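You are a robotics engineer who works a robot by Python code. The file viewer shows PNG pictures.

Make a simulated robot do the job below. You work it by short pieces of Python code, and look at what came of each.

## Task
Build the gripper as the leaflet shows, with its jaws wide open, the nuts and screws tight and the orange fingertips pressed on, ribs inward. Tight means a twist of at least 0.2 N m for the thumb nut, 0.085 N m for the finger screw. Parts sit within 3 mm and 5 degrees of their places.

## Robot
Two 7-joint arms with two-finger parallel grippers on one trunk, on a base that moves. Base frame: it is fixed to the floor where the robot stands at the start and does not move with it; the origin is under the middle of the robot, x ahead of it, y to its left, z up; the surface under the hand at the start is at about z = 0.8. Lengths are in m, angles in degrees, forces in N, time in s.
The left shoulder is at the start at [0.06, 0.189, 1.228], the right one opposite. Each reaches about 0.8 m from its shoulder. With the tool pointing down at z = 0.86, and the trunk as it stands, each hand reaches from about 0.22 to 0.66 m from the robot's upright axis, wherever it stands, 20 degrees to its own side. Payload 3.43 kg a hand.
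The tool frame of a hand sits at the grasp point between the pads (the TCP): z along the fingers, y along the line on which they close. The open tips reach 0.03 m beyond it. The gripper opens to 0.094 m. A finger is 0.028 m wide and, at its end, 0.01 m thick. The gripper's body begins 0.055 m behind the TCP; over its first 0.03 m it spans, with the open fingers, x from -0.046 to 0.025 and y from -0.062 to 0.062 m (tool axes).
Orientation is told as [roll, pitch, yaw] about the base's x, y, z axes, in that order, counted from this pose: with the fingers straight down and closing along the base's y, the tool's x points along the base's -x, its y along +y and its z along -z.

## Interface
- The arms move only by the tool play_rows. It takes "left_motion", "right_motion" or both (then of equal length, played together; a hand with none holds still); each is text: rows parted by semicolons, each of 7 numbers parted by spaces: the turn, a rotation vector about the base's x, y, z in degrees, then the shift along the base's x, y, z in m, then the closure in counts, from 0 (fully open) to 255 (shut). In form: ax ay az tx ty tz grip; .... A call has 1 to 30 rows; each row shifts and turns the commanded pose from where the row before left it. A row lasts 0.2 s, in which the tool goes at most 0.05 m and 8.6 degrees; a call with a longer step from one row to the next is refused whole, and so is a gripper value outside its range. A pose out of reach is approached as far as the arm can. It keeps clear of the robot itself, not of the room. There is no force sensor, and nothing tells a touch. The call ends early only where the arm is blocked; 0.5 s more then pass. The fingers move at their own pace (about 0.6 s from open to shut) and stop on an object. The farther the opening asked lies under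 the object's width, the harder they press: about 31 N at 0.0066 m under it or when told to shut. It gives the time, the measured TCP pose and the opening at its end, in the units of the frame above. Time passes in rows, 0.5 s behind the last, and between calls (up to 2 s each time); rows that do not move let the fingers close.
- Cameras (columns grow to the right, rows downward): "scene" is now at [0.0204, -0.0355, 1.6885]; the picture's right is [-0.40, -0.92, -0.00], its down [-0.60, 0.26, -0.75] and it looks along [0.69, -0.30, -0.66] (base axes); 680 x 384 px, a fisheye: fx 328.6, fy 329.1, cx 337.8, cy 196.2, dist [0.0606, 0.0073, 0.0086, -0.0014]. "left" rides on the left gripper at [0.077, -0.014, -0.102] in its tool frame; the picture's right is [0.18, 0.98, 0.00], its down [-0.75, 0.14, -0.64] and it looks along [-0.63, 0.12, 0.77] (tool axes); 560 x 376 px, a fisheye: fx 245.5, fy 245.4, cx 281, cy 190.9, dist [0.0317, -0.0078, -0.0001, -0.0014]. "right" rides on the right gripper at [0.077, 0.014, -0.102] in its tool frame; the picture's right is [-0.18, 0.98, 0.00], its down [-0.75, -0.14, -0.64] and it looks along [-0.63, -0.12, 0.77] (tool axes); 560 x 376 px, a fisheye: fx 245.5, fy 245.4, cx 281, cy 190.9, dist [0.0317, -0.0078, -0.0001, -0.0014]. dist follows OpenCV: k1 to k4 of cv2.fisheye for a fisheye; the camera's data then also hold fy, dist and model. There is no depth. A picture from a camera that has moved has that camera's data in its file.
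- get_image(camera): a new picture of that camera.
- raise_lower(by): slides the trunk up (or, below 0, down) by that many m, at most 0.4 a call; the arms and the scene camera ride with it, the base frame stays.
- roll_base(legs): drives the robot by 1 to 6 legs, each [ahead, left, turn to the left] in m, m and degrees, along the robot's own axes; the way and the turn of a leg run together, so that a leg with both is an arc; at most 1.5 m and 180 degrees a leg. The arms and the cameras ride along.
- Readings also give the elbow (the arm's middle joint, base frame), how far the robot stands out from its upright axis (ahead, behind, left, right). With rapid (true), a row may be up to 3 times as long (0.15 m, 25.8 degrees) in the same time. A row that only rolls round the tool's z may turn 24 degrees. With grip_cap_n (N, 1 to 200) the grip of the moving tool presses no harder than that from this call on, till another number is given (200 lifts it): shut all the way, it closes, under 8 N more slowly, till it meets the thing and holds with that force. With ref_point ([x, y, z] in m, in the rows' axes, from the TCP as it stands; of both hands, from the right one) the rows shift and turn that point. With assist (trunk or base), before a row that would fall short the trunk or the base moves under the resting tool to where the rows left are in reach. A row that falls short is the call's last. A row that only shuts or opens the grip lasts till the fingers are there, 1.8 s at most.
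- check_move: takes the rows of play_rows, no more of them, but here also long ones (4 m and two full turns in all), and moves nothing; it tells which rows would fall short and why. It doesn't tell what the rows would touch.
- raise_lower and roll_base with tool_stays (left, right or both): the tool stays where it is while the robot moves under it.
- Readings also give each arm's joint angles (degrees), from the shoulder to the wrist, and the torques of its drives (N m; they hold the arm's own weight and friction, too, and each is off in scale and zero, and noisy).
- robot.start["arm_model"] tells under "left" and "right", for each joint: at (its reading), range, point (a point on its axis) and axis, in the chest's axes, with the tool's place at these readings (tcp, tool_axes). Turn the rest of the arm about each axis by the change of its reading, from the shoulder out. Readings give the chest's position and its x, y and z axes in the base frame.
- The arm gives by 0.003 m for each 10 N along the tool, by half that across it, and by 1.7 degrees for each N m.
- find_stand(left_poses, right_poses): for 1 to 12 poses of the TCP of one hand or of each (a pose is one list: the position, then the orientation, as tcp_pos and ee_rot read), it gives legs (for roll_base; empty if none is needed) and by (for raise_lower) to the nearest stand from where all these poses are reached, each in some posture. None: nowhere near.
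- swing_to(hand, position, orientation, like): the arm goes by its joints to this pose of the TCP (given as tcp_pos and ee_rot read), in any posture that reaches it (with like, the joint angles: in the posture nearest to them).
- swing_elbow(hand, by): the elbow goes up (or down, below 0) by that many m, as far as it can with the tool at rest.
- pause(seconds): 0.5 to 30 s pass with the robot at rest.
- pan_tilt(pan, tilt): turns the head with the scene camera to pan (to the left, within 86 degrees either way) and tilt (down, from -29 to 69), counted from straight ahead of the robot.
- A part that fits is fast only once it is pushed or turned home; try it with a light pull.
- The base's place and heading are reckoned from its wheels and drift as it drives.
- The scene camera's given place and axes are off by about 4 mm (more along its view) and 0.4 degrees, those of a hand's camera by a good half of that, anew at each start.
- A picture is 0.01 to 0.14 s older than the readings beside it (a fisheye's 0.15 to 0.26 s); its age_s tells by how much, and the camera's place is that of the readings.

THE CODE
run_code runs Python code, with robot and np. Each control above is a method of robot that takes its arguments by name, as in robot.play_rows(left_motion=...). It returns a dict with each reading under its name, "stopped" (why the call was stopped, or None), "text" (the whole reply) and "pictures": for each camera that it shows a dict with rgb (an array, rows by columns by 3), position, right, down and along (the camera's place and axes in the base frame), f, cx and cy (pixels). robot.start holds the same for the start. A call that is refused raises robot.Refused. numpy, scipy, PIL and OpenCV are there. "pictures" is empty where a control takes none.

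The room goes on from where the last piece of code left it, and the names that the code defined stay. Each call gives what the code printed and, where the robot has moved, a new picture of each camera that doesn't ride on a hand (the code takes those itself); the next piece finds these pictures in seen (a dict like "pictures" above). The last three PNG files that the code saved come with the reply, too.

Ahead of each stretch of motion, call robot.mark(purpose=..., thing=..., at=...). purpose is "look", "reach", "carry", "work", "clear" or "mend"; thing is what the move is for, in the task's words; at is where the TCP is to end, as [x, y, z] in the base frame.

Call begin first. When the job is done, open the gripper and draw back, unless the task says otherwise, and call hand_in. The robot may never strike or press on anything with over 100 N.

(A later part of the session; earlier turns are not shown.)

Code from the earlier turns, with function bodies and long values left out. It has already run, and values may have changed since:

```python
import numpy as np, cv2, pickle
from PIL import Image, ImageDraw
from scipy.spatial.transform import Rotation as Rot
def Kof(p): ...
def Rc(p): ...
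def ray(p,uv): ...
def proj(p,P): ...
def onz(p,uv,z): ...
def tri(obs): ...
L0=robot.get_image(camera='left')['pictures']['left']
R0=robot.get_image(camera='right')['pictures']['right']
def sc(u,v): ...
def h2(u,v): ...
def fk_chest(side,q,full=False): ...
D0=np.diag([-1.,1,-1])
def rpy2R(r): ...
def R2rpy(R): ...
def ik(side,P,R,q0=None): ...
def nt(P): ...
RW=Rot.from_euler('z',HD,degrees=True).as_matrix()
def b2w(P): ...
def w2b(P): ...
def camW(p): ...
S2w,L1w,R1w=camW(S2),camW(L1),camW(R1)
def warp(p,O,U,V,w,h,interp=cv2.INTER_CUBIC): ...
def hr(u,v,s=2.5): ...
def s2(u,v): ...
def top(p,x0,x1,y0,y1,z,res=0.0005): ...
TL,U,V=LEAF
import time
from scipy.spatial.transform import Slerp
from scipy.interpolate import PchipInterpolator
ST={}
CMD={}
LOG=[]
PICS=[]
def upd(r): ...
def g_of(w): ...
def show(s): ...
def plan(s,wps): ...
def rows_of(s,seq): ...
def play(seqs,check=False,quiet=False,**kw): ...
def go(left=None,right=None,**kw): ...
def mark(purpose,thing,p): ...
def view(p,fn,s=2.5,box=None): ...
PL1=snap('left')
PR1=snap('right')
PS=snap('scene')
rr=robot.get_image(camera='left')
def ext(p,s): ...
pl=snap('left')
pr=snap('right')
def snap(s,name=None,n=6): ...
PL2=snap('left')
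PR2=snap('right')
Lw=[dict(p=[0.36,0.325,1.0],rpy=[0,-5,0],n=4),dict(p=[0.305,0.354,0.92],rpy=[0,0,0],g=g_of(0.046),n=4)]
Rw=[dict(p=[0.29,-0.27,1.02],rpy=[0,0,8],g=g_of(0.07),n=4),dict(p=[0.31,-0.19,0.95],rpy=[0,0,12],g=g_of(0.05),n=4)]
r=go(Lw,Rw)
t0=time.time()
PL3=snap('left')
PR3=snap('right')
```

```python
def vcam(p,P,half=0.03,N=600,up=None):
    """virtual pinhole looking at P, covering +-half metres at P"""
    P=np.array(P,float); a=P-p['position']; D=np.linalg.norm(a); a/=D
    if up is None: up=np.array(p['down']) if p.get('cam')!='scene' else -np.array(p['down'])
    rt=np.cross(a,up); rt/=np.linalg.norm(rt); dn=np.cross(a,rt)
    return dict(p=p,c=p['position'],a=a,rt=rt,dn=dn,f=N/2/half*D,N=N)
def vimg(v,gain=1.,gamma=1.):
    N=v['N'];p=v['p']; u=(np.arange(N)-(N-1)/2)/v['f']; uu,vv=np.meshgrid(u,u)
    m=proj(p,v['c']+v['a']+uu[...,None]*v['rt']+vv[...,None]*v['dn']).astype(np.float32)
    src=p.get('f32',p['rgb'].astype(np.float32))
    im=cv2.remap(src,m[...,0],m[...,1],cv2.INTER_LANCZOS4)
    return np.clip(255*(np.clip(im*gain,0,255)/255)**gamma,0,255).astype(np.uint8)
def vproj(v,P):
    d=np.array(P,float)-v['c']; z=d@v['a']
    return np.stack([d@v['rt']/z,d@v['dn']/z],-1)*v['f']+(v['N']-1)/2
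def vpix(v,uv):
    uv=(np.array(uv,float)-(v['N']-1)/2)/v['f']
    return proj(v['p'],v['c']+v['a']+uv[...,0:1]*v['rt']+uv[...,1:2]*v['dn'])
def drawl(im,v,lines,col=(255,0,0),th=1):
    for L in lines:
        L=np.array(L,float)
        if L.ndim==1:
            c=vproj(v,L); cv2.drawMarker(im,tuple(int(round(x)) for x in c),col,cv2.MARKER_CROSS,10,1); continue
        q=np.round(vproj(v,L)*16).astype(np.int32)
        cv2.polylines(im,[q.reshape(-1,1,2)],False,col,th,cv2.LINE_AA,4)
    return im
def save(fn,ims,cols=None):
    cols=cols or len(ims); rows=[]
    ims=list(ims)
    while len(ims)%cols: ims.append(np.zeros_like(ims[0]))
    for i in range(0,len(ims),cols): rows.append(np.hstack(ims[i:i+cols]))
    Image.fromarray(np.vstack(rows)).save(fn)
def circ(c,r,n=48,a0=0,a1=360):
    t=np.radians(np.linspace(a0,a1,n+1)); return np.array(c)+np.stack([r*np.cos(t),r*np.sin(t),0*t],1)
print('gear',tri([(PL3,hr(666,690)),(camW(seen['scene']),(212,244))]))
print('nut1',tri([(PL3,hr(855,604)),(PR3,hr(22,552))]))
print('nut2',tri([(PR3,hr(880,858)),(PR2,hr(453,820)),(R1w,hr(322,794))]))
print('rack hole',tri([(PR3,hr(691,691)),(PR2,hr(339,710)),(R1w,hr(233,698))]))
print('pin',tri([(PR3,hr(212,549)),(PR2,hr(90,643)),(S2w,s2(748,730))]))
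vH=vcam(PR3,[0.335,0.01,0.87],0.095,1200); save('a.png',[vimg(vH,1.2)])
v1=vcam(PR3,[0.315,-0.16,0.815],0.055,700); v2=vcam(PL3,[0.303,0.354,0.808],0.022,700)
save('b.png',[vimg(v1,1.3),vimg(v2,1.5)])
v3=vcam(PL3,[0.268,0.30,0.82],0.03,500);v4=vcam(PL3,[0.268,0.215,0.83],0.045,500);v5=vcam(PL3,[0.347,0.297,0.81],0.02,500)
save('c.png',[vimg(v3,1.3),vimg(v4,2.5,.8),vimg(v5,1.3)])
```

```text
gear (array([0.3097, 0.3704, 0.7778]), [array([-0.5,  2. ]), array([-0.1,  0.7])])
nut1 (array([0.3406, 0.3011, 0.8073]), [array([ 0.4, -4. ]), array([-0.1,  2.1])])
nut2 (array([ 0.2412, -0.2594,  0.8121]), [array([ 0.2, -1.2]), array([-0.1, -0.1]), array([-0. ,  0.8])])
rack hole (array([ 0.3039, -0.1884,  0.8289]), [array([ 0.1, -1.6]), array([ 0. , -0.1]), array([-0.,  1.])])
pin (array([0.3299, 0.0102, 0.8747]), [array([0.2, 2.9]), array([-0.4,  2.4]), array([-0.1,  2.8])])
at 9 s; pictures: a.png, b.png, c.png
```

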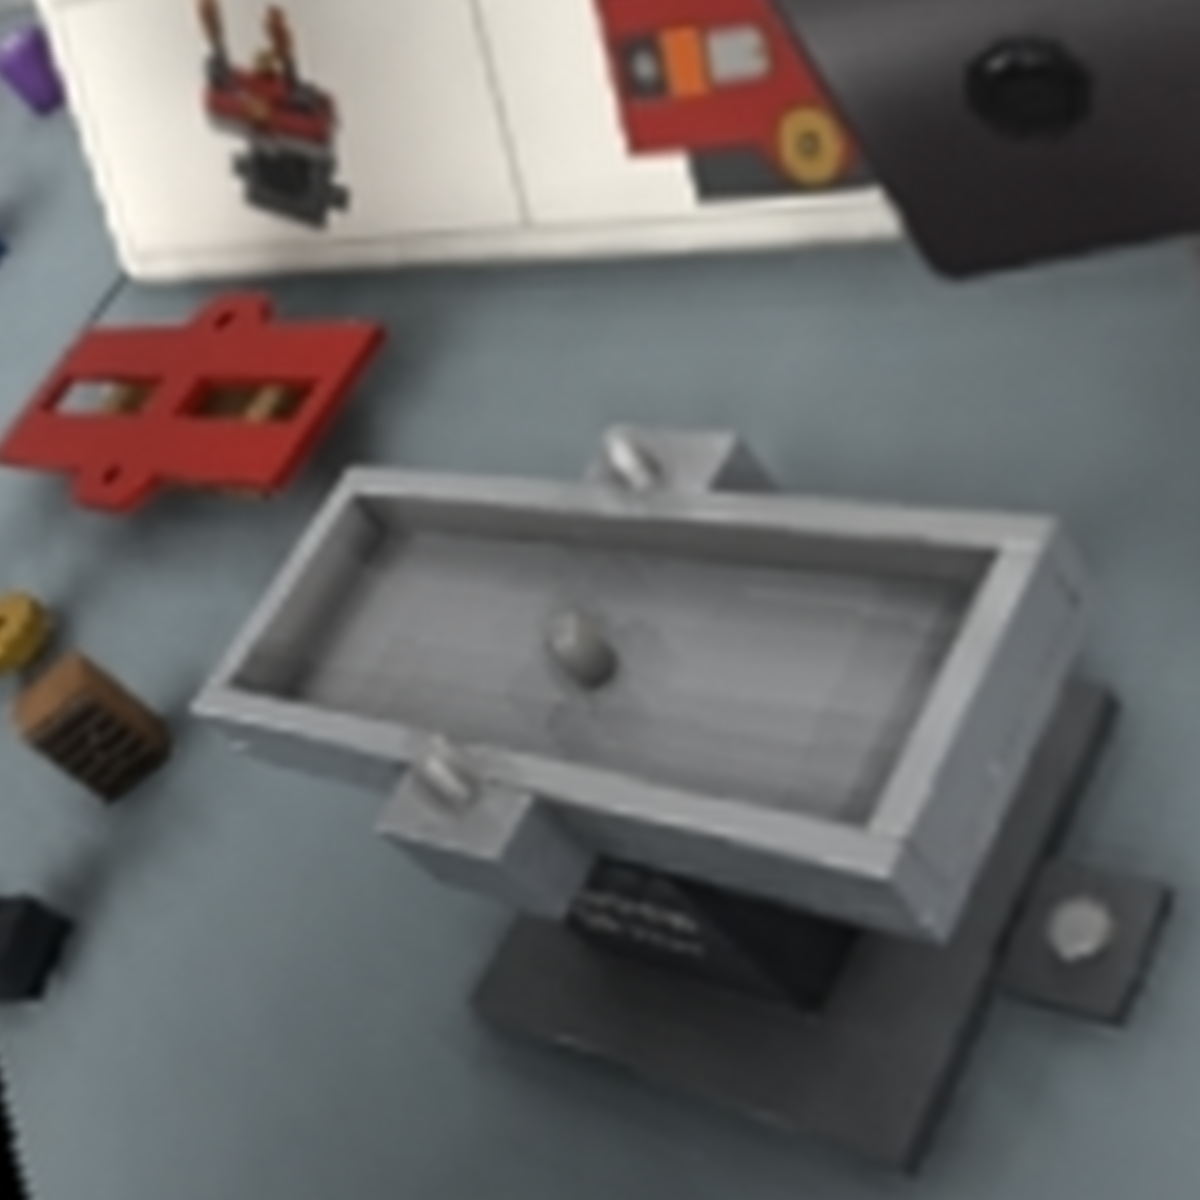

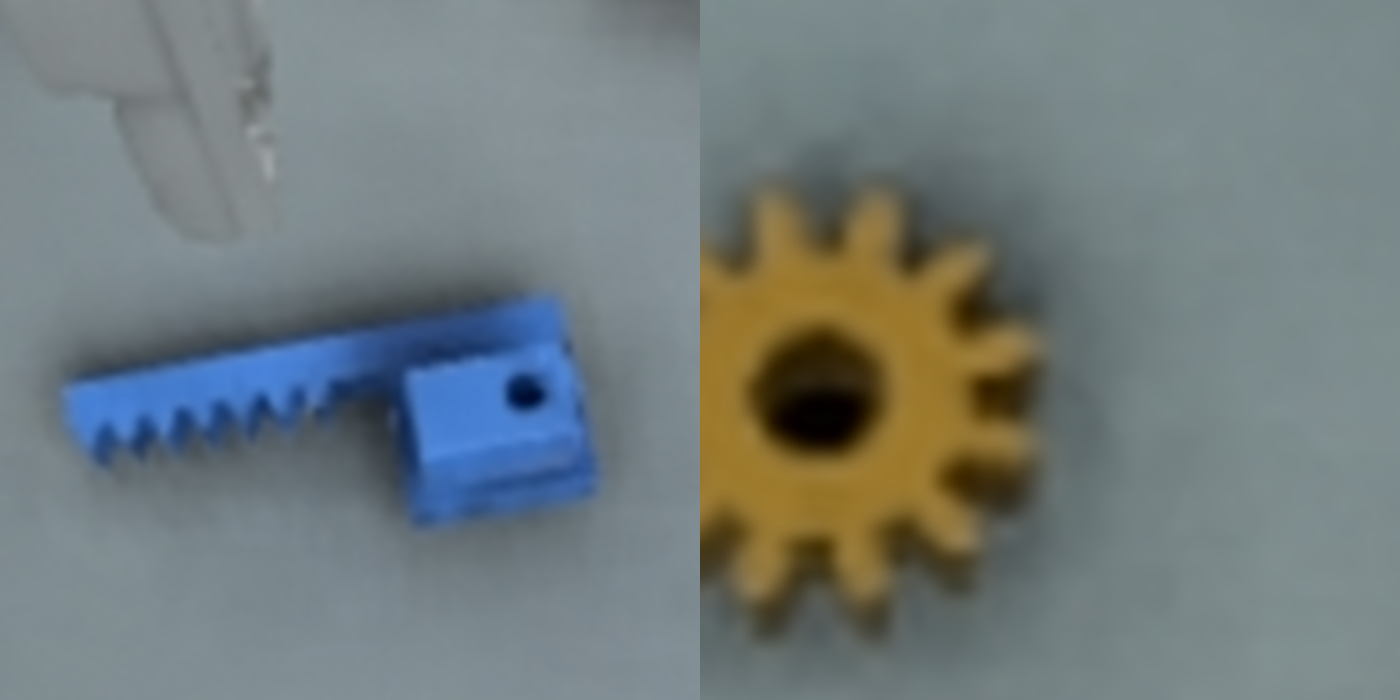

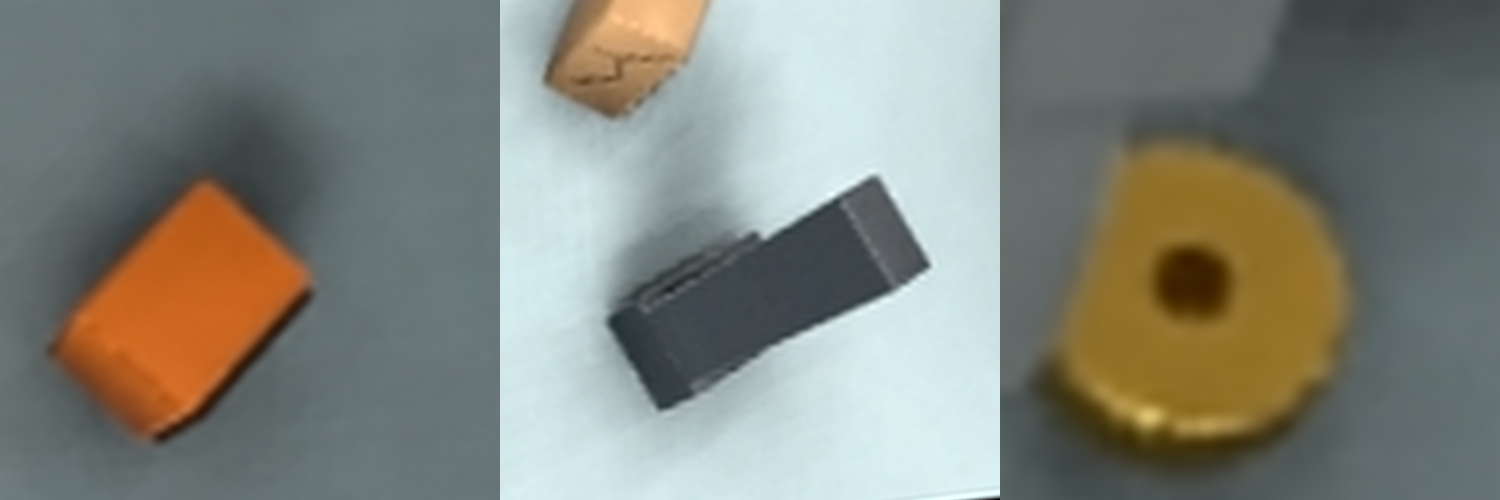

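```python
def nomE(s):
    sg=1 if s=='left' else -1
    M=np.array([[0.1848*sg,-0.7532,-0.6313],[0.9828,0.1413*sg,0.1190*sg],[0,-0.6424,0.7664]]); U_,_,V_=np.linalg.svd(M)
    return np.array([0.077,-0.014*sg,-0.102]),U_@V_
def toolfrompic(p):
    t,M=nomE(p['cam']); R=Rc(p)@M.T; return p['position']-R@t,R
def cmp(p):
    s=p['cam']; C=p['cmd'][s]; S=p['st'][s]; a,Ra=toolfrompic(p); cp,cR=p['chest']; f,Rf=fk_chest(s,S['q']); f=cp+cR@f; Rf=cR@Rf
    d=lambda P,R: f"{np.round((P-C['p'])*1000,1)} {np.round(Rot.from_matrix(R@C['R'].T).as_rotvec(degrees=True),2)}"
    print(p['name'],'cmd',C['p'],'| pic',d(a,Ra),'| read',d(S['p'],S['R']),'| fk',d(f,Rf))
for p in (PL2,PL3,PR2,PR3): cmp(p)
def toolpt(p,x):
    a,R=toolfrompic(p); return a+np.array(x)@R.T
ims=[]
for p in (PL1,PL3,PR2,PR3):
    o=p['st'][p['cam']]['o']
    for sg in(1,-1):
        v=vcam(p,toolpt(p,[0,sg*o/2,0.012]),0.03,400); im=vimg(v,1.4)
        drawl(im,v,[toolpt(p,[[.014,sg*o/2,-0.02],[.014,sg*o/2,0.03],[-.014,sg*o/2,0.03],[-.014,sg*o/2,-0.02]])])
        ims.append(im)
save('a.png',ims,4)
```

```text
left7 cmd [0.455 0.255 1.055] | pic [-0.7  4.7  0.9] [ 0.04  0.25 -0.15] | read [-0.7  3.4  2.2] [ 0.1   0.2  -0.18] | fk [-2.6  3.4  0.3] [ 0.06  0.24 -0.19]
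left9 cmd [0.305 0.354 0.92 ] | pic [-0.1  3.7  1.3] [-0.23 -0.13 -0.08] | read [-0.8  1.1  0.2] [-0.1 -0.3 -0.1] | fk [-1.7  1.3  0.9] [-0.13 -0.27 -0.03]
right8 cmd [ 0.27 -0.4   1.06] | pic [-0.   0.4  1.4] [0.01 0.17 0.07] | read [0.3 1.4 2.7] [-0.01  0.1   0.1 ] | fk [-0.4  2.1  3.8] [-0.13 -0.04  0.07]
right10 cmd [ 0.31 -0.19  0.95] | pic [-1.3  0.8 -0.5] [-0.22 -0.13  0.02] | read [0.3 0.1 0.5] [-0.15 -0.24 -0.1 ] | fk [-1.2  0.1  2.1] [-0.25 -0.3  -0.12]
at 9 s; pictures: a.png
```

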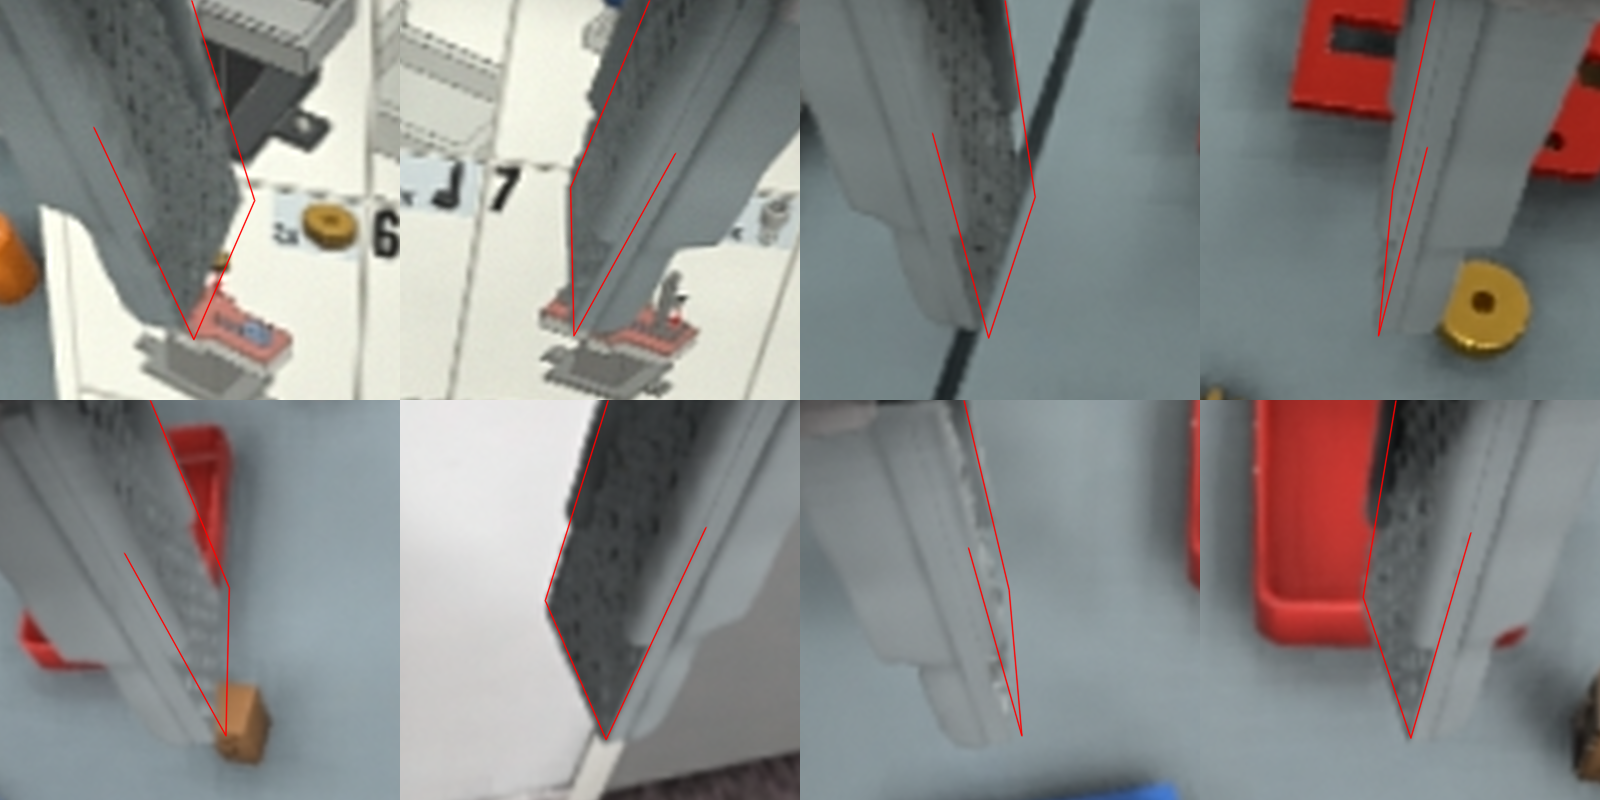

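```python
src=r'''
import numpy as np, cv2
from scipy.spatial.transform import Rotation as Rot
from scipy.ndimage import map_coordinates
from matplotlib.path import Path as MPath
'''
try:
    import matplotlib; print('mpl ok')
except Exception as e: print(e)
from scipy.ndimage import map_coordinates
PAR={}   # name -> dict(v, m, s)   lengths mm, angles deg
def par(name,v,s,force=True):
    if force or name not in PAR:
        v=np.array(v,float); PAR[name]=dict(v=v.copy(),m=v.copy(),s=np.ones_like(v)*np.array(s,float))
def pv(name): return PAR[name]['v']
def rv(v): return cv2.Rodrigues(np.radians(np.array(v,float)))[0]
STA={}
def station(side,p):
    key=f"T{side[0]}{p['t']:.1f}"
    if key not in STA or (p['cam']==side and not STA[key]['pic']):
        S=p['st'][side]; cp,cR=p.get('chest',ST['chest']); f,Rf=fk_chest(side,S['q']); Ps=[S['p'],cp+cR@f]; Rs=[S['R'],cR@Rf]; w=[1,0.4]
        if p['cam']==side: a,Ra=toolfrompic(p); Ps.append(a);Rs.append(Ra);w.append(1)
        w=np.array(w)/np.sum(w)
        STA[key]=dict(p=w@np.array(Ps)*1000,R=Rot.from_matrix(Rs).mean(w).as_matrix(),pic=p['cam']==side,o=S['o']*1000)
        par(key,np.zeros(6),[.7,.7,.7,.07,.07,.07])
    return key
def toolpose(key):
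    v=pv(key); return STA[key]['p']+v[:3], rv(v[3:])@STA[key]['R']
NOM={s:nomE(s) for s in('left','right')}
for s in('left','right'): par('E'+s,np.zeros(6),[2,2,2,.25,.25,.25])
par('Escene',np.zeros(6),[4,4,6,.4,.4,.4])
def campars(p):
    if p['cam']=='scene':
        k=f"S{p['id']}"; par(k,np.zeros(6),[1.2,1.2,1.2,.12,.12,.12],False); return ['Escene',k]
    return ['E'+p['cam'],station(p['cam'],p)]
def campose(p):
    e,k=campars(p); E=pv(e)
    if p['cam']=='scene':
        v=pv(k); R=Rc(p); return p['position']*1000+v[:3]+R@E[:3], rv(v[3:])@R@rv(E[3:])
    a,R=toolpose(k); t,M=NOM[p['cam']]
    return a+R@(t*1000+E[:3]), R@rv(E[3:])@M
def cproj(p,c,R,P):
    X=(P-c)@R; r=np.hypot(X[...,0],X[...,1]); t=np.arctan2(r,X[...,2]); k=p['dist']; t2=t*t
    s=t*(1+t2*(k[0]+t2*(k[1]+t2*(k[2]+t2*k[3]))))/np.maximum(r,1e-9)
    return np.stack([p['cx']+p['f']*X[...,0]*s,p['cy']+p['fy']*X[...,1]*s],-1)
def cal(p):
    c,R=campose(p); q=dict(p); q['position']=c/1000; q['right'],q['down'],q['along']=R.T; return q
# ---- bodies: prisms extruded along body z
def rect(x0,x1,y0,y1): return np.array([[x0,y0],[x1,y0],[x1,y1],[x0,y1]],float)
def ring(x,y,r,n=32):
    t=np.arange(n)*2*np.pi/n; r=r*2/(1+np.cos(np.pi/n)); return np.stack([x+r*np.cos(t),y+r*np.sin(t)],1)
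def prism(loops,z0,z1,use='tbv'): return dict(loops=loops if isinstance(loops,list) else [loops],z0=z0,z1=z1,use=use)
SHAPE={}
class Body:
    def __init__(s,name,shape,pose,sig,hand=None,force=True):
        s.name=name;s.shape=shape;s.hand=hand; par('B'+name,pose,sig,force)
    def pars(s,p): return ['B'+s.name,'D'+s.shape]+([station(s.hand,p)] if s.hand else [])
    def pose(s,p=None):
        v=pv('B'+s.name); R=rv([v[3],v[4],0])@rv([0,0,v[5]]); t=v[:3]
        if s.hand:
            a,T=toolpose(station(s.hand,p)); T=T@D0; return a+T@t, T@R
        return t.copy(),R
    def prisms(s): return SHAPE[s.shape](pv('D'+s.shape))
    def verts(s,p=None):
        t,R=s.pose(p); V=[]
        for pr in s.prisms():
            for L in pr['loops']:
                V+= [np.c_[L,np.full(len(L),pr['z1'])],np.c_[L,np.full(len(L),pr['z0'])]]
        return np.vstack(V)@R.T+t
    def edges(s,p,c):
        t,R=s.pose(p); cl=(c-t)@R; E=[];o=0
        for pr in s.prisms():
            for L in pr['loops']:
                n=len(L); d=np.roll(L,-1,0)-L; nr=np.c_[d[:,1],-d[:,0]]; nr/=np.linalg.norm(nr,axis=1)[:,None]+1e-9
                f=((cl[:2]-L)*nr).sum(1)>0
                for i in range(n):
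                    j=(i+1)%n
                    if 't' in pr['use']: E.append((o+i,o+j))
                    if 'b' in pr['use']: E.append((o+n+i,o+n+j))
                    if 'v' in pr['use'] and (f[i]!=f[i-1] or nr[i]@nr[i-1]<0.7): E.append((o+i,o+n+i))
                o+=2*n
        return np.array(E)
    def hides(s,p,P,c,eps=0.35):
        t,R=s.pose(p); A=(P-t)@R; C=(c-t)@R; d=C-A; d/=np.linalg.norm(d,axis=1)[:,None]; A=A+d*eps; hid=np.zeros(len(P),bool)
        for pr in s.prisms():
            a=np.vstack(pr['loops']); b=np.vstack([np.roll(L,-1,0) for L in pr['loops']]); e=b-a
            for z in(pr['z1'],pr['z0']):
                k=(z-A[:,2])/np.where(abs(d[:,2])<1e-9,1e-9,d[:,2]); Q=A[:,:2]+d[:,:2]*k[:,None]
                cr=((a[None,:,1]>Q[:,None,1])!=(b[None,:,1]>Q[:,None,1]))&(Q[:,None,0]<a[None,:,0]+(Q[:,None,1]-a[None,:,1])*e[None,:,0]/np.where(abs(e[None,:,1])<1e-12,1e-12,e[None,:,1]))
                hid|=(k>0)&(cr.sum(1)%2==1)
            den=d[:,None,0]*e[None,:,1]-d[:,None,1]*e[None,:,0]; den=np.where(abs(den)<1e-12,1e-12,den); w=a[None]-A[:,None,:2]
            k=(w[...,0]*e[None,:,1]-w[...,1]*e[None,:,0])/den; u=(w[...,0]*d[:,None,1]-w[...,1]*d[:,None,0])/den; z=A[:,None,2]+k*d[:,None,2]
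            hid|=((k>0)&(u>1e-3)&(u<1-1e-3)&(z>pr['z0']+.02)&(z<pr['z1']-.02)).any(1)
        return hid
BODYPOLY=np.array([hr(*uv) for uv in[(235,-5),(275,185),(283,215),(330,333),(1045,412),(1105,280),(1135,235),(1175,-5)]])
BODYPOLY_R=np.array([hr(*uv) for uv in[(225,-5),(188,50),(235,240),(265,298),(330,430),(1050,340),(1093,215),(1100,185),(1140,-5)]])
def fingerpts(o,sg,m=0.):
    P=[]
    for z,th,w in[(30.3,7,14),(24,10.5,14),(13,11,14),(12,17,15),(-60,25,15.5)]:
        P+=[[x*(w+m),sg*(o/2+y),z+m] for x in(-1,1) for y in(-m,th+m)]
    return np.array(P)
def gmask(p):
    h,w=p['rgb'].shape[:2]; M=np.zeros((h,w),np.uint8); c,R=campose(p)
    if p['cam']!='scene':
        cv2.fillPoly(M,[np.round(BODYPOLY if p['cam']=='left' else BODYPOLY_R).astype(np.int32)],1)
        yy,xx=np.mgrid[:h,:w]; M[np.hypot(xx-p['cx'],yy-p['cy'])>272]=1
    for s in('left','right'):
        k=station(s,p); a,T=toolpose(k)
        parts=[]
        for sg in(1,-1):
            F=fingerpts(STA[k]['o'],sg,p.get('margin',1.2)); parts+=[F[:12],F[12:]]
        if s!=p['cam']: parts.append(np.array([[x,y,z] for x in(-48,30) for y in(-64,64) for z in(-55,-200)]))
        for F in parts:
            F=np.vstack([F*(1-u)+np.roll(F,len(F)//2,0)*u for u in(0,.25,.5)])
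            W_=a+F@T.T
            if (((W_-c)@R)[:,2]/np.linalg.norm(W_-c,axis=1)).min()<0.1: continue
            cv2.fillConvexPoly(M,cv2.convexHull(np.round(cproj(p,c,R,W_)).astype(np.int32)),1)
    M[:3]=1;M[-3:]=1;M[:,:3]=1;M[:,-3:]=1
    return cv2.dilate(M,np.ones((3,3),np.uint8))
def samples(p,b,others,step=1.5,mask=True):
    c,R=campose(p); V=b.verts(p); E=b.edges(p,c); uv=cproj(p,c,R,V)
    L=np.linalg.norm(uv[E[:,0]]-uv[E[:,1]],axis=1); n=np.maximum(1,np.round(L/step).astype(int))
    idx=np.repeat(np.arange(len(E)),n); t=np.concatenate([(np.arange(k)+.5)/k for k in n]); i,j=E[idx,0],E[idx,1]; wl=np.minimum(1,(L/n/step))[idx]
    P=V[i]*(1-t[:,None])+V[j]*t[:,None]; q=cproj(p,c,R,P); d=cproj(p,c,R,P+(V[j]-V[i])*1e-3)-q; d/=np.linalg.norm(d,axis=1)[:,None]+1e-12
    h,w=p['rgb'].shape[:2]; ok=(q[:,0]>1)&(q[:,0]<w-2)&(q[:,1]>1)&(q[:,1]<h-2)
    if mask:
        M=p['mask']; ok[ok]&=M[np.round(q[ok,1]).astype(int),np.round(q[ok,0]).astype(int)]==0
    for o in others:
        if ok.any(): ok[ok]&=~o.hides(p,P[ok],c)
    return dict(i=i[ok],j=j[ok],t=t[ok],q=q[ok],n=np.c_[-d[ok,1],d[ok,0]],wl=wl[ok],P=P[ok])
def lin(p):
    if 'lin' not in p: p['lin']=(np.maximum(p.get('f32',p['rgb'].astype(np.float32)),0)/255)**1.5*255
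    return p['lin']
def search(p,S,rng,allS):
    if len(S['q'])==0: return S|dict(w=np.zeros(0),obs=S['q'])
    ds=np.arange(-rng-1,rng+1.001,0.25); tg=np.c_[S['n'][:,1],-S['n'][:,0]]; prof=0
    if 'spl' not in p:
        from scipy.ndimage import spline_filter
        p['spl']=[spline_filter(lin(p)[...,k],3) for k in range(3)]
    for a in(-.6,0,.6):
        X=S['q'][:,None]+ds[None,:,None]*S['n'][:,None]+a*tg[:,None]
        prof=prof+np.stack([map_coordinates(p['spl'][k],[X[...,1],X[...,0]],order=3,prefilter=False,mode='nearest') for k in range(3)],-1)/3
    g=np.linalg.norm(prof[:,4:]-prof[:,:-4],axis=2); dd=ds[2:-2]
    pk=(g[:,1:-1]>g[:,:-2])&(g[:,1:-1]>=g[:,2:]); sc_=np.where(pk,g[:,1:-1]*np.exp(-0.5*(dd[1:-1]/(rng*0.7))**2),0); k=sc_.argmax(1)+1; r_=np.arange(len(k))
    g0,g1,g2=g[r_,k-1],g[r_,k],g[r_,k+1]; off=dd[k]+0.25*np.clip(0.5*(g0-g2)/np.minimum(g0-2*g1+g2,-1e-9),-1,1)
    w=np.clip((g1-2.5)/10,0,1)*(sc_.max(1)>0)*S['wl']
    # down-weight samples with a close parallel model edge
    dq=allS['q'][None]-S['q'][:,None]; dn=abs((dq*S['n'][:,None]).sum(2)); dt=abs((dq*tg[:,None]).sum(2))
    w*=np.where(((dn>0.5)&(dn<2.0)&(dt<1.0)).any(1),0.25,1)
    return S|dict(w=w,obs=S['q']+off[:,None]*S['n'],off=off)
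PTS={}  # name -> list of (pic, uv, sigma)
def solve(views,free,rngs=(3,2,1.5,1.5),pts=(),extra=(),sig=0.6,verbose=True):
    """views: list of (pic,[fitted bodies],[more occluders]); free: predicate or list of parameter names"""
    isfree=free if callable(free) else (lambda n:n in free)
    for rng in rngs:
        blocks=[]
        for p,bs,oc in views:
            p['mask']=gmask(p); Ss=[samples(p,b,list(bs)+list(oc)) for b in bs]; allS=dict(q=np.vstack([S['q'] for S in Ss]))
            for b,S in zip(bs,Ss):
                S=search(p,S,rng,allS)
                if (S['w']>0).sum()<4: continue
                def f(p=p,b=b,S=S):
                    c,R=campose(p); V=b.verts(p); P=V[S['i']]*(1-S['t'][:,None])+V[S['j']]*S['t'][:,None]
                    return ((cproj(p,c,R,P)-S['obs'])*S['n']).sum(1)
                blocks.append(dict(f=f,pars=list(dict.fromkeys(campars(p)+b.pars(p))),w=S['w']/sig**2,c=max(0.35,rng*0.3),tag=(p['name'],b.name)))
        for nm in pts:
            for p,uv,sg in PTS[nm]:
                def f(p=p,uv=uv,nm=nm):
                    c,R=campose(p); return cproj(p,c,R,pv('P'+nm))-uv
                blocks.append(dict(f=f,pars=campars(p)+['P'+nm],w=np.ones(2)/sg**2,c=max(rng*.6,2*sg),tag=(p['name'],'pts')))
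        blocks+=list(extra)
        names=[n for n in dict.fromkeys(x for B in blocks for x in B['pars']) if isfree(n)]; ix={};o=0
        for n in names: ix[n]=np.arange(o,o+len(pv(n))); o+=len(pv(n))
        for B in blocks:
            B['r']=B['f'](); J=[];I=[]
            for n in B['pars']:
                if n not in ix: continue
                v=pv(n)
                for k in range(len(v)):
                    if PAR[n]['s'][k]<1e-4: continue
                    v[k]+=1e-3; J.append((B['f']()-B['r'])/1e-3); v[k]-=1e-3; I.append(ix[n][k])
            B['J']=np.array(J).T.reshape(len(B['r']),len(I));B['I']=np.array(I,int)
        dx=np.zeros(o)
        for it in range(8):
            H=np.zeros((o,o));g=np.zeros(o)
            for n in names:
                w=1/np.maximum(PAR[n]['s'],1e-5)**2; H[ix[n],ix[n]]+=w; g[ix[n]]+=w*(pv(n)-PAR[n]['m'])
            for B in blocks:
                B['e']=B['r']+B['J']@dx[B['I']]; w=B['w']/(1+(B['e']/B['c'])**2)
                H[np.ix_(B['I'],B['I'])]+=B['J'].T@(B['J']*w[:,None]); g[B['I']]+=B['J'].T@(w*B['r'])
            dx=-np.linalg.solve(H,g)
        for n in names: PAR[n]['v']+=dx[ix[n]]
    Cv=np.linalg.inv(H)
    for n in names: PAR[n]['sd']=np.sqrt(np.diag(Cv))[ix[n]]
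    if verbose:
        agg={}
        for B in blocks: agg.setdefault(B['tag'],[]).append((B['e'],B['w']))
        print(' | '.join(f"{k[0]}/{k[1]} n={sum((w>0).sum() for e,w in v)} med={np.median(abs(np.concatenate([e[w>0] for e,w in v]))):.2f}" for k,v in agg.items()))
    return dict(C=Cv,ix=ix,blocks=blocks)
def pp(*names):
    for n in names: print(n,np.round(pv(n),2),'+-',np.round(PAR[n].get('sd',PAR[n]['s']),2))
def overlay(p,P,half,bs,N=700,gain=1.3,oc=(),gamma=1.,lines=(),dots=True):
    q=cal(p); v=vcam(q,np.array(P)/1000,half/1000,N); im=vimg(v,gain,gamma); p['mask']=gmask(p)
    cols=[(255,0,0),(0,255,0),(255,0,255),(0,255,255),(255,255,0)]
    for k,b in enumerate(bs):
        S=samples(p,b,list(bs)+list(oc),step=1.0)
        for x,y in vproj(v,S['P']/1000):
            if abs(x)<1e4 and abs(y)<1e4: cv2.circle(im,(int(x*16),int(y*16)),16,cols[k%5],-1,cv2.LINE_AA,4)
    drawl(im,v,[np.array(L)/1000 for L in lines],(255,255,0))
    LASTV.append(v); return im
LASTV=[]
# first guesses from the enlarged view
H={}
for n,uv in dict(oTL=(350,467),oTR=(1058,516),oBR=(890,877),oBL=(192,711),iTL=(355,497),iTR=(1000,551),iBR=(865,830),iBL=(222,686),eF=(737,432),eN1=(375,829),eN2=(493,858),eN3=(535,795),sF=(643,476),sN=(457,796)).items():
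    print(n,onz(PR3,vpix(vH,uv),0.875)*1000)
for n,uv in dict(bBR=(912,1150),bBL=(470,990),bTR=(1115,692)).items(): print(n,onz(PR3,vpix(vH,uv),0.808)*1000)
for z in(0.86,0.863,0.866): print('pinfoot',z,onz(PR3,vpix(vH,(593,664)),z)*1000,'bottom corner',onz(PR3,vpix(vH,(945,940)),z-.008)*1000)
for n,uv,z in [('a0',(63,385),.81),('a1',(558,295),.81),('c1',(596,485),.81),('c0',(415,520),.81),('p0',(408,368),.828),('p1',(560,340),.828),('p2',(578,432),.828),('p3',(424,460),.828),('h',(526,391),.828),('t0',(100,462),.81),('t1',(140,455),.81),('t5',(330,418),.81)]: print(n,onz(PR3,vpix(v1,uv),z)*1000)
print('gear',onz(PL3,hr(666,690),0.81)*1000)
```

```text
No module named 'matplotlib'
oTL [353.185   83.7802 875.    ]
oTR [354.2777 -65.7959 875.    ]
oBR [299.2871 -65.957  875.    ]
oBL [298.0758  83.4667 875.    ]
iTL [346.5703  76.8409 875.    ]
iTR [347.9095 -59.7858 875.    ]
iBR [304.5482 -59.5987 875.    ]
iBL [304.0211  79.7522 875.    ]
eF [365.6924  -4.1041 875.    ]
eN1 [286.7847  22.8985 875.    ]
eN2 [287.6061  -3.1221 875.    ]
eN3 [298.4239  -4.3411 875.    ]
sF [355.9367  10.0789 875.    ]
sN [295.2626  10.3193 875.    ]
bBR [284.0845 -42.7426 808.    ]
bBL [283.5655  56.1787 808.    ]
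bTR [366.8452 -43.2815 808.    ]
pinfoot 0.86 [328.6388  14.7157 860.    ] bottom corner [301.6022 -61.6462 852.    ]
pinfoot 0.863 [327.095  11.487 863.   ] bottom corner [300.5273 -63.5959 855.    ]
pinfoot 0.866 [325.5511   8.2583 866.    ] bottom corner [299.4524 -65.5455 858.    ]
a0 [ 307.3536 -113.4641  810.    ]
a1 [ 328.471  -191.8779  810.    ]
c1 [ 297.4898 -199.5781  810.    ]
c0 [ 289.7184 -172.3981  810.    ]
p0 [ 308.066  -170.6617  828.    ]
p1 [ 314.0418 -192.554   828.    ]
p2 [ 300.1299 -195.9761  828.    ]
p3 [ 294.2203 -174.2782  828.    ]
h [ 305.7832 -188.1415  828.    ]
t0 [ 295.0008 -121.6387  810.    ]
t1 [ 296.6541 -127.9076  810.    ]
t5 [ 305.0872 -157.4709  810.    ]
gear [296.9461 367.0168 810.    ]
at 9 s; pictures: none, as the robot has not moved
```

```python
PS2=snap('scene')
for p in (PL1,PR1,PS): p.setdefault('chest',(b2w([0.2365,0.0,1.2277]),PL2['chest'][1]))
def sh_housing(d):
    Lx,Ly,lx,ly,dep,ht,ex,ey,sx,sr,sh,pr_,ph=d
    outer=np.array([[-Lx,-Ly],[Lx,-Ly],[Lx,-ey],[ex,-ey],[ex,ey],[Lx,ey],[Lx,Ly],[-Lx,Ly],[-Lx,ey],[-ex,ey],[-ex,-ey],[-Lx,-ey]])
    return [prism([outer,rect(-lx,lx,-ly,ly)[::-1]],-dep,0,'tv'),prism(outer,-ht,-dep,'bv'),prism(ring(sx,0,sr,16),0,sh,'tv'),prism(ring(-sx,0,sr,16),0,sh,'tv'),prism(ring(0,0,pr_,16),-dep,ph,'tv')]
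SHAPE['housing']=sh_housing; par('Dhousing',[27.5,75,21.5,69,10.5,16,39,13.5,30,2.5,11,3.7,-1.5],[2,2,2,2,2,3,2,2,2,.7,3,.7,2])
HOU=Body('hou','housing',[326.5,9,875,0,0,0.4],[5,5,5,1e-5,1e-5,2])
SHAPE['stand']=lambda d:[prism(rect(-d[0],d[0],-d[1],d[1]),-d[2],0,'tv'),prism(rect(-d[3],d[3],-d[4],d[4]),0,50,'')]
par('Dstand',[41.5,50,8,20,25],[3,3,3,1e-5,1e-5]); STD=Body('std','stand',[325.5,7,808,0,0,0.4],[5,5,5,1e-5,1e-5,2])
SHAPE['nut']=lambda d:[prism([ring(0,0,d[0]),ring(0,0,d[1],16)[::-1]],-d[2],0,'tv')]
par('Dnut',[12,2.8,10],[2,1,1e-5]); NUT1=Body('nut1','nut',[342,299,810,0,0,0],[5,5,5,1e-5,1e-5,1e-5]); NUT2=Body('nut2','nut',[241.5,-259.5,810,0,0,0],[5,5,5,1e-5,1e-5,1e-5])
def sh_gear(d):
    ro,rr_,rh,h,wt,wr=d; P=[]
    for k in range(12):
        c,s=np.cos(k*np.pi/6),np.sin(k*np.pi/6); M=np.array([[c,s],[-s,c]]); P+=list(np.array([[rr_,-wr],[ro,-wt],[ro,wt],[rr_,wr]])@M)
    return [prism([np.array(P),ring(0,0,rh,16)[::-1]],-h,0,'t')]
SHAPE['gear']=sh_gear; par('Dgear',[14,9.3,4.2,10,.8,1.8],[2,2,1,1e-5,.3,.3]); GEAR=Body('gear','gear',[297,367,810,0,0,5],[5,5,5,1e-5,1e-5,10])
def sh_rack(d):
    # origin: centre of the post, top of the slab; arm toward +y on the +x side
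    px,py,ph,hy,hr_,xb,xf,y0,y1,ye,xr,xt,t0,pitch,h,wt,wr=d
    P=[[-xf,-y0],[xb,-y0],[xb,ye],[xr,ye]]
    for k in range(7):
        y=t0-k*pitch; P+=[[xr,y+wr],[xt,y+wt],[xt,y-wt],[xr,y-wr]]
    P+=[[xr,y1],[-xf,y1]]
    return [prism(np.array(P),-h,0,'t'),prism([rect(-px,px,-py,py),ring(0,hy,hr_,16)[::-1]],0,ph,'tv')]
SHAPE['rack']=sh_rack; par('Drack',[7.2,11.3,18,-5,2.7,21,11,14,14,68,13.5,9.5,63,6.283,10,.6,2.2],[2,2,4,2,1,3,3,3,3,3,2,2,2,.2,1e-5,.3,.3])
RK1=Body('rk1','rack',[304.1,-183.4,810,0,0,15],[5,5,5,1e-5,1e-5,3])
def sh_cover(d):
    Lx,Ly,ex,e0,e1,sx,hr_,sw,s0,s1,h=d
    outer=np.array([[-Lx,-Ly],[Lx,-Ly],[Lx,-e0],[ex,-e1],[ex,e1],[Lx,e0],[Lx,Ly],[-Lx,Ly],[-Lx,e0],[-ex,e1],[-ex,-e1],[-Lx,-e0]])
    return [prism([outer,rect(-sw,sw,s0,s1)[::-1],rect(-sw,sw,-s1,-s0)[::-1],ring(sx,0,hr_,16)[::-1],ring(-sx,0,hr_,16)[::-1]],-h,0,'tb')]
SHAPE['cover']=sh_cover; par('Dcover',[27.5,75,40,19,9,30,3.2,8,9,66,3],[2,2,2,3,3,2,1,2,3,3,1.5])
for n,uv in dict(TL=(466,790),TR=(721,851),BL=(440,873),hF=(588,820),hN=(562,921),s1=(465,826),s2=(562,851),s3=(557,878),s4=(592,861),s5=(699,886)).items(): print(n,onz(L1w,hr(*uv),0.825)*1000)
print(tri([(PL1,hr(721,851)),(PL3,hr(1036,424)),(PR3,hr(147,434))]),tri([(PL1,hr(466,790)),(PL3,hr(745,381))]),tri([(PL1,hr(440,873)),(PL3,hr(727,470))]))
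COV=Body('cov','cover',[417,277,825,0,0,0],[5,5,5,1e-5,1e-5,2])
save('a.png',[overlay(PR3,[326,9,865],90,[HOU,STD],750),overlay(PR3,[312,-160,815],55,[RK1],750),overlay(PL1,[417,277,825],95,[COV],750),overlay(PL3,[297,367,810],20,[GEAR],750)],2)
```

```text
TL [447.2466 357.6465 825.    ]
TR [448.3782 208.6837 825.    ]
BL [394.8495 357.465  825.    ]
hF [450.1933 283.6556 825.    ]
hN [390.311  283.5511 825.    ]
s1 [426.4755 351.4683 825.    ]
s2 [429.0746 293.3073 825.    ]
s3 [413.3238 292.1249 825.    ]
s4 [427.8701 275.8351 825.    ]
s5 [426.7933 216.654  825.    ]
(array([0.4496, 0.2082, 0.8153]), [array([-0.2,  0.3]), array([ 0.4, -4.1]), array([0.4, 2.7])]) (array([0.4477, 0.3595, 0.8222]), [array([0.4, 0.3]), array([-0.5, -0.4])]) (array([0.3944, 0.3604, 0.8183]), [array([0.2, 0.1]), array([-0.3, -0.2])])
at 9 s; pictures: a.png
```

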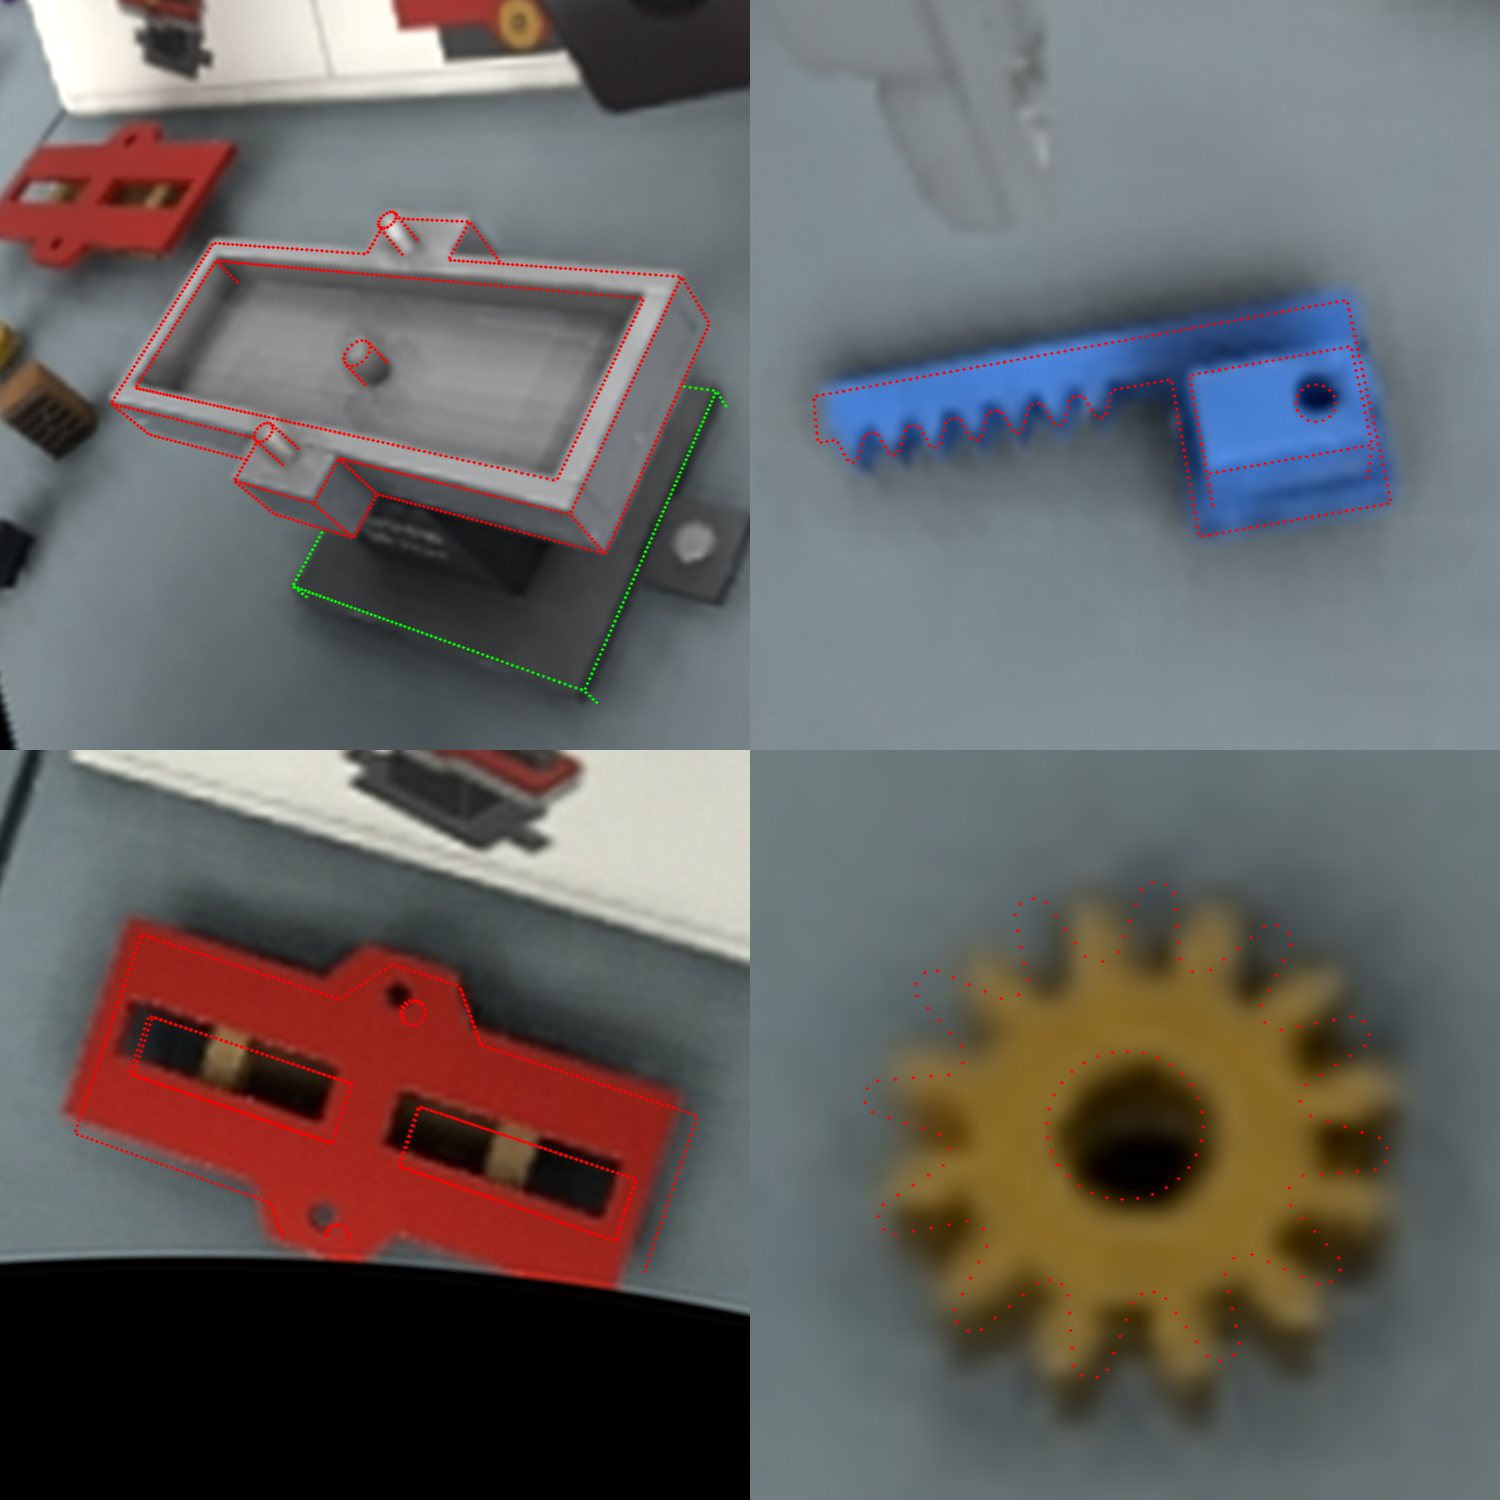

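```python
LO,LU,LV=TL*1000,U*1000,V*1000
LW,LH=840,594
def leaf_rect(p):
    c,R=campose(p); uu,vv=np.meshgrid(np.arange(LW)/LW,np.arange(LH)/LH)
    P=LO+uu[...,None]*LU+vv[...,None]*LV; m=cproj(p,c,R,P).astype(np.float32)
    im=cv2.remap(p.get('f32',p['rgb'].astype(np.float32)),m[...,0],m[...,1],cv2.INTER_CUBIC)
    M=cv2.remap(gmask(p),m[...,0],m[...,1],cv2.INTER_NEAREST,borderMode=cv2.BORDER_CONSTANT,borderValue=1)
    return im,M,m
LF=[(1163,877),(1160,1048),(1000,962),(1325,958),(850,805),(1040,805),(390,960),(400,1040),(1345,620),(1370,700),(960,640),(975,720),(1365,260),(1370,370),(1190,478),(1510,480),(1120,485),(1520,140),(1190,145),(985,370),(580,720),(420,500),(200,730),(350,500)]
LF=[(u/1600*LW,v/1130*LH) for u,v in LF]
REF=None
def leaf_match(p,rng=22,thr=0.85):
    im,M,m=leaf_rect(p); n=0
    for k,(u,v) in enumerate(LF):
        u,v=int(u),int(v); h=26; nm=f'lf{k}'
        if REF[1][v-h:v+h+1,u-h:u+h+1].any(): continue
        if nm not in PTS: PTS[nm]=[]; par('P'+nm,LO+u/LW*LU+v/LH*LV,15)
        PTS[nm]=[x for x in PTS[nm] if x[0] is not p]
        y0,y1,x0,x1=max(0,v-h-rng),min(LH,v+h+rng+1),max(0,u-h-rng),min(LW,u+h+rng+1)
        if M[v-h-3:v+h+4,u-h-3:u+h+4].any(): continue
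        T=cv2.GaussianBlur(REF[0],(0,0),2)[v-h:v+h+1,u-h:u+h+1]; I=cv2.GaussianBlur(im,(0,0),1.5)[y0:y1,x0:x1]
        c=cv2.matchTemplate(I,T,cv2.TM_CCOEFF_NORMED); j,i=np.unravel_index(c.argmax(),c.shape)
        if c.max()<thr or i in(0,c.shape[1]-1) or j in(0,c.shape[0]-1): continue
        di=.5*(c[j,i-1]-c[j,i+1])/(c[j,i-1]-2*c[j,i]+c[j,i+1]); dj=.5*(c[j-1,i]-c[j+1,i])/(c[j-1,i]-2*c[j,i]+c[j+1,i])
        uv=np.array([map_coordinates(m[...,a],[[y0+j+dj+h],[x0+i+di+h]],order=1)[0] for a in(0,1)],float)
        PTS[nm].append((p,uv,0.25)); n+=1
    return n
REF=leaf_rect(PL2)
ALLP=[PL1,PL2,PL3,PR1,PR2,PR3,PS2]
print([leaf_match(p) for p in ALLP])
def addpt(nm,obs,sg=0.5):
    PTS[nm]=[(p,np.array(uv,float),sg) for p,uv in obs]; par('P'+nm,tri([(cal(p),uv) for p,uv in obs])[0]*1000,30)
addpt('nut2',[(PR3,hr(880,858)),(PR2,hr(453,820)),(PR1,hr(322,794))])
addpt('rkh',[(PR3,hr(691,691)),(PR2,hr(339,710)),(PR1,hr(233,698))])
addpt('cTR',[(PL1,hr(721,851)),(PL3,hr(1036,424)),(PR3,hr(147,434)),(PL2,hr(774,877)),(PR2,hr(55,556))])
addpt('cTL',[(PL1,hr(466,790)),(PL3,hr(745,381)),(PL2,hr(483,817))])
addpt('nut1',[(PL3,hr(855,604)),(PR3,hr(22,552))])
addpt('hTL',[(PR3,vpix(vH,(350,467))),(PL3,hr(1339,531)),(PR2,hr(51,605))],0.8)
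def lfpts(): return [k for k in PTS if len(PTS[k])>=2]
res=solve([],lambda n:True,rngs=(6,3,2,1),pts=lfpts())
pp('Eleft','Eright','Escene',*STA.keys(),'Pnut2','Prkh','PcTR','PcTL','Pnut1','PhTL')
```

```text
[14, 20, 9, 12, 17, 4, 19]
left0/pts n=32 med=0.03 | left7/pts n=44 med=0.03 | left9/pts n=26 med=0.05 | right1/pts n=28 med=0.04 | right8/pts n=42 med=0.05 | scene11/pts n=38 med=0.09 | right10/pts n=18 med=0.05
Eleft [ 0.55 -0.74  1.81  0.04 -0.04  0.13] +- [1.38 1.52 1.36 0.15 0.16 0.14]
Eright [-0.79  1.41 -1.54 -0.01 -0.34  0.15] +- [1.5  1.51 1.52 0.13 0.17 0.13]
Escene [-0.48  1.2  -4.58 -0.29 -0.13  0.02] +- [3.16 3.25 2.68 0.22 0.22 0.19]
Tr8.8 [-0.29  0.29  0.44  0.04 -0.02  0.02] +- [0.57 0.63 0.6  0.06 0.07 0.06]
Tl8.8 [-0.36  0.03  0.03 -0.02 -0.01 -0.01] +- [0.6  0.59 0.59 0.06 0.07 0.06]
Tl4.0 [0.04 0.86 0.32 0.03 0.01 0.02] +- [0.54 0.49 0.53 0.06 0.06 0.06]
Tr4.0 [ 0.25  0.06  0.24  0.01 -0.03 -0.01] +- [0.6  0.61 0.61 0.06 0.06 0.06]
Tl5.8 [ 0.37 -0.98 -0.5  -0.   -0.01 -0.03] +- [0.51 0.47 0.49 0.06 0.06 0.06]
Tr5.8 [ 0.08 -0.23 -0.49 -0.05  0.03 -0.03] +- [0.55 0.55 0.58 0.06 0.06 0.05]
Pnut2 [ 244.66 -257.8   814.46] +- [1.68 1.63 1.98]
Prkh [ 307.92 -186.76  831.16] +- [1.7  1.66 2.02]
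PcTR [448.62 206.96 818.6 ] +- [1.57 1.61 1.73]
PcTL [446.68 357.43 820.48] +- [1.7  1.77 1.97]
Pnut1 [340.5  299.66 811.49] +- [1.61 1.7  1.95]
PhTL [358.    87.82 876.91] +- [1.53 1.93 1.64]
at 9 s; pictures: none, as the robot has not moved
```

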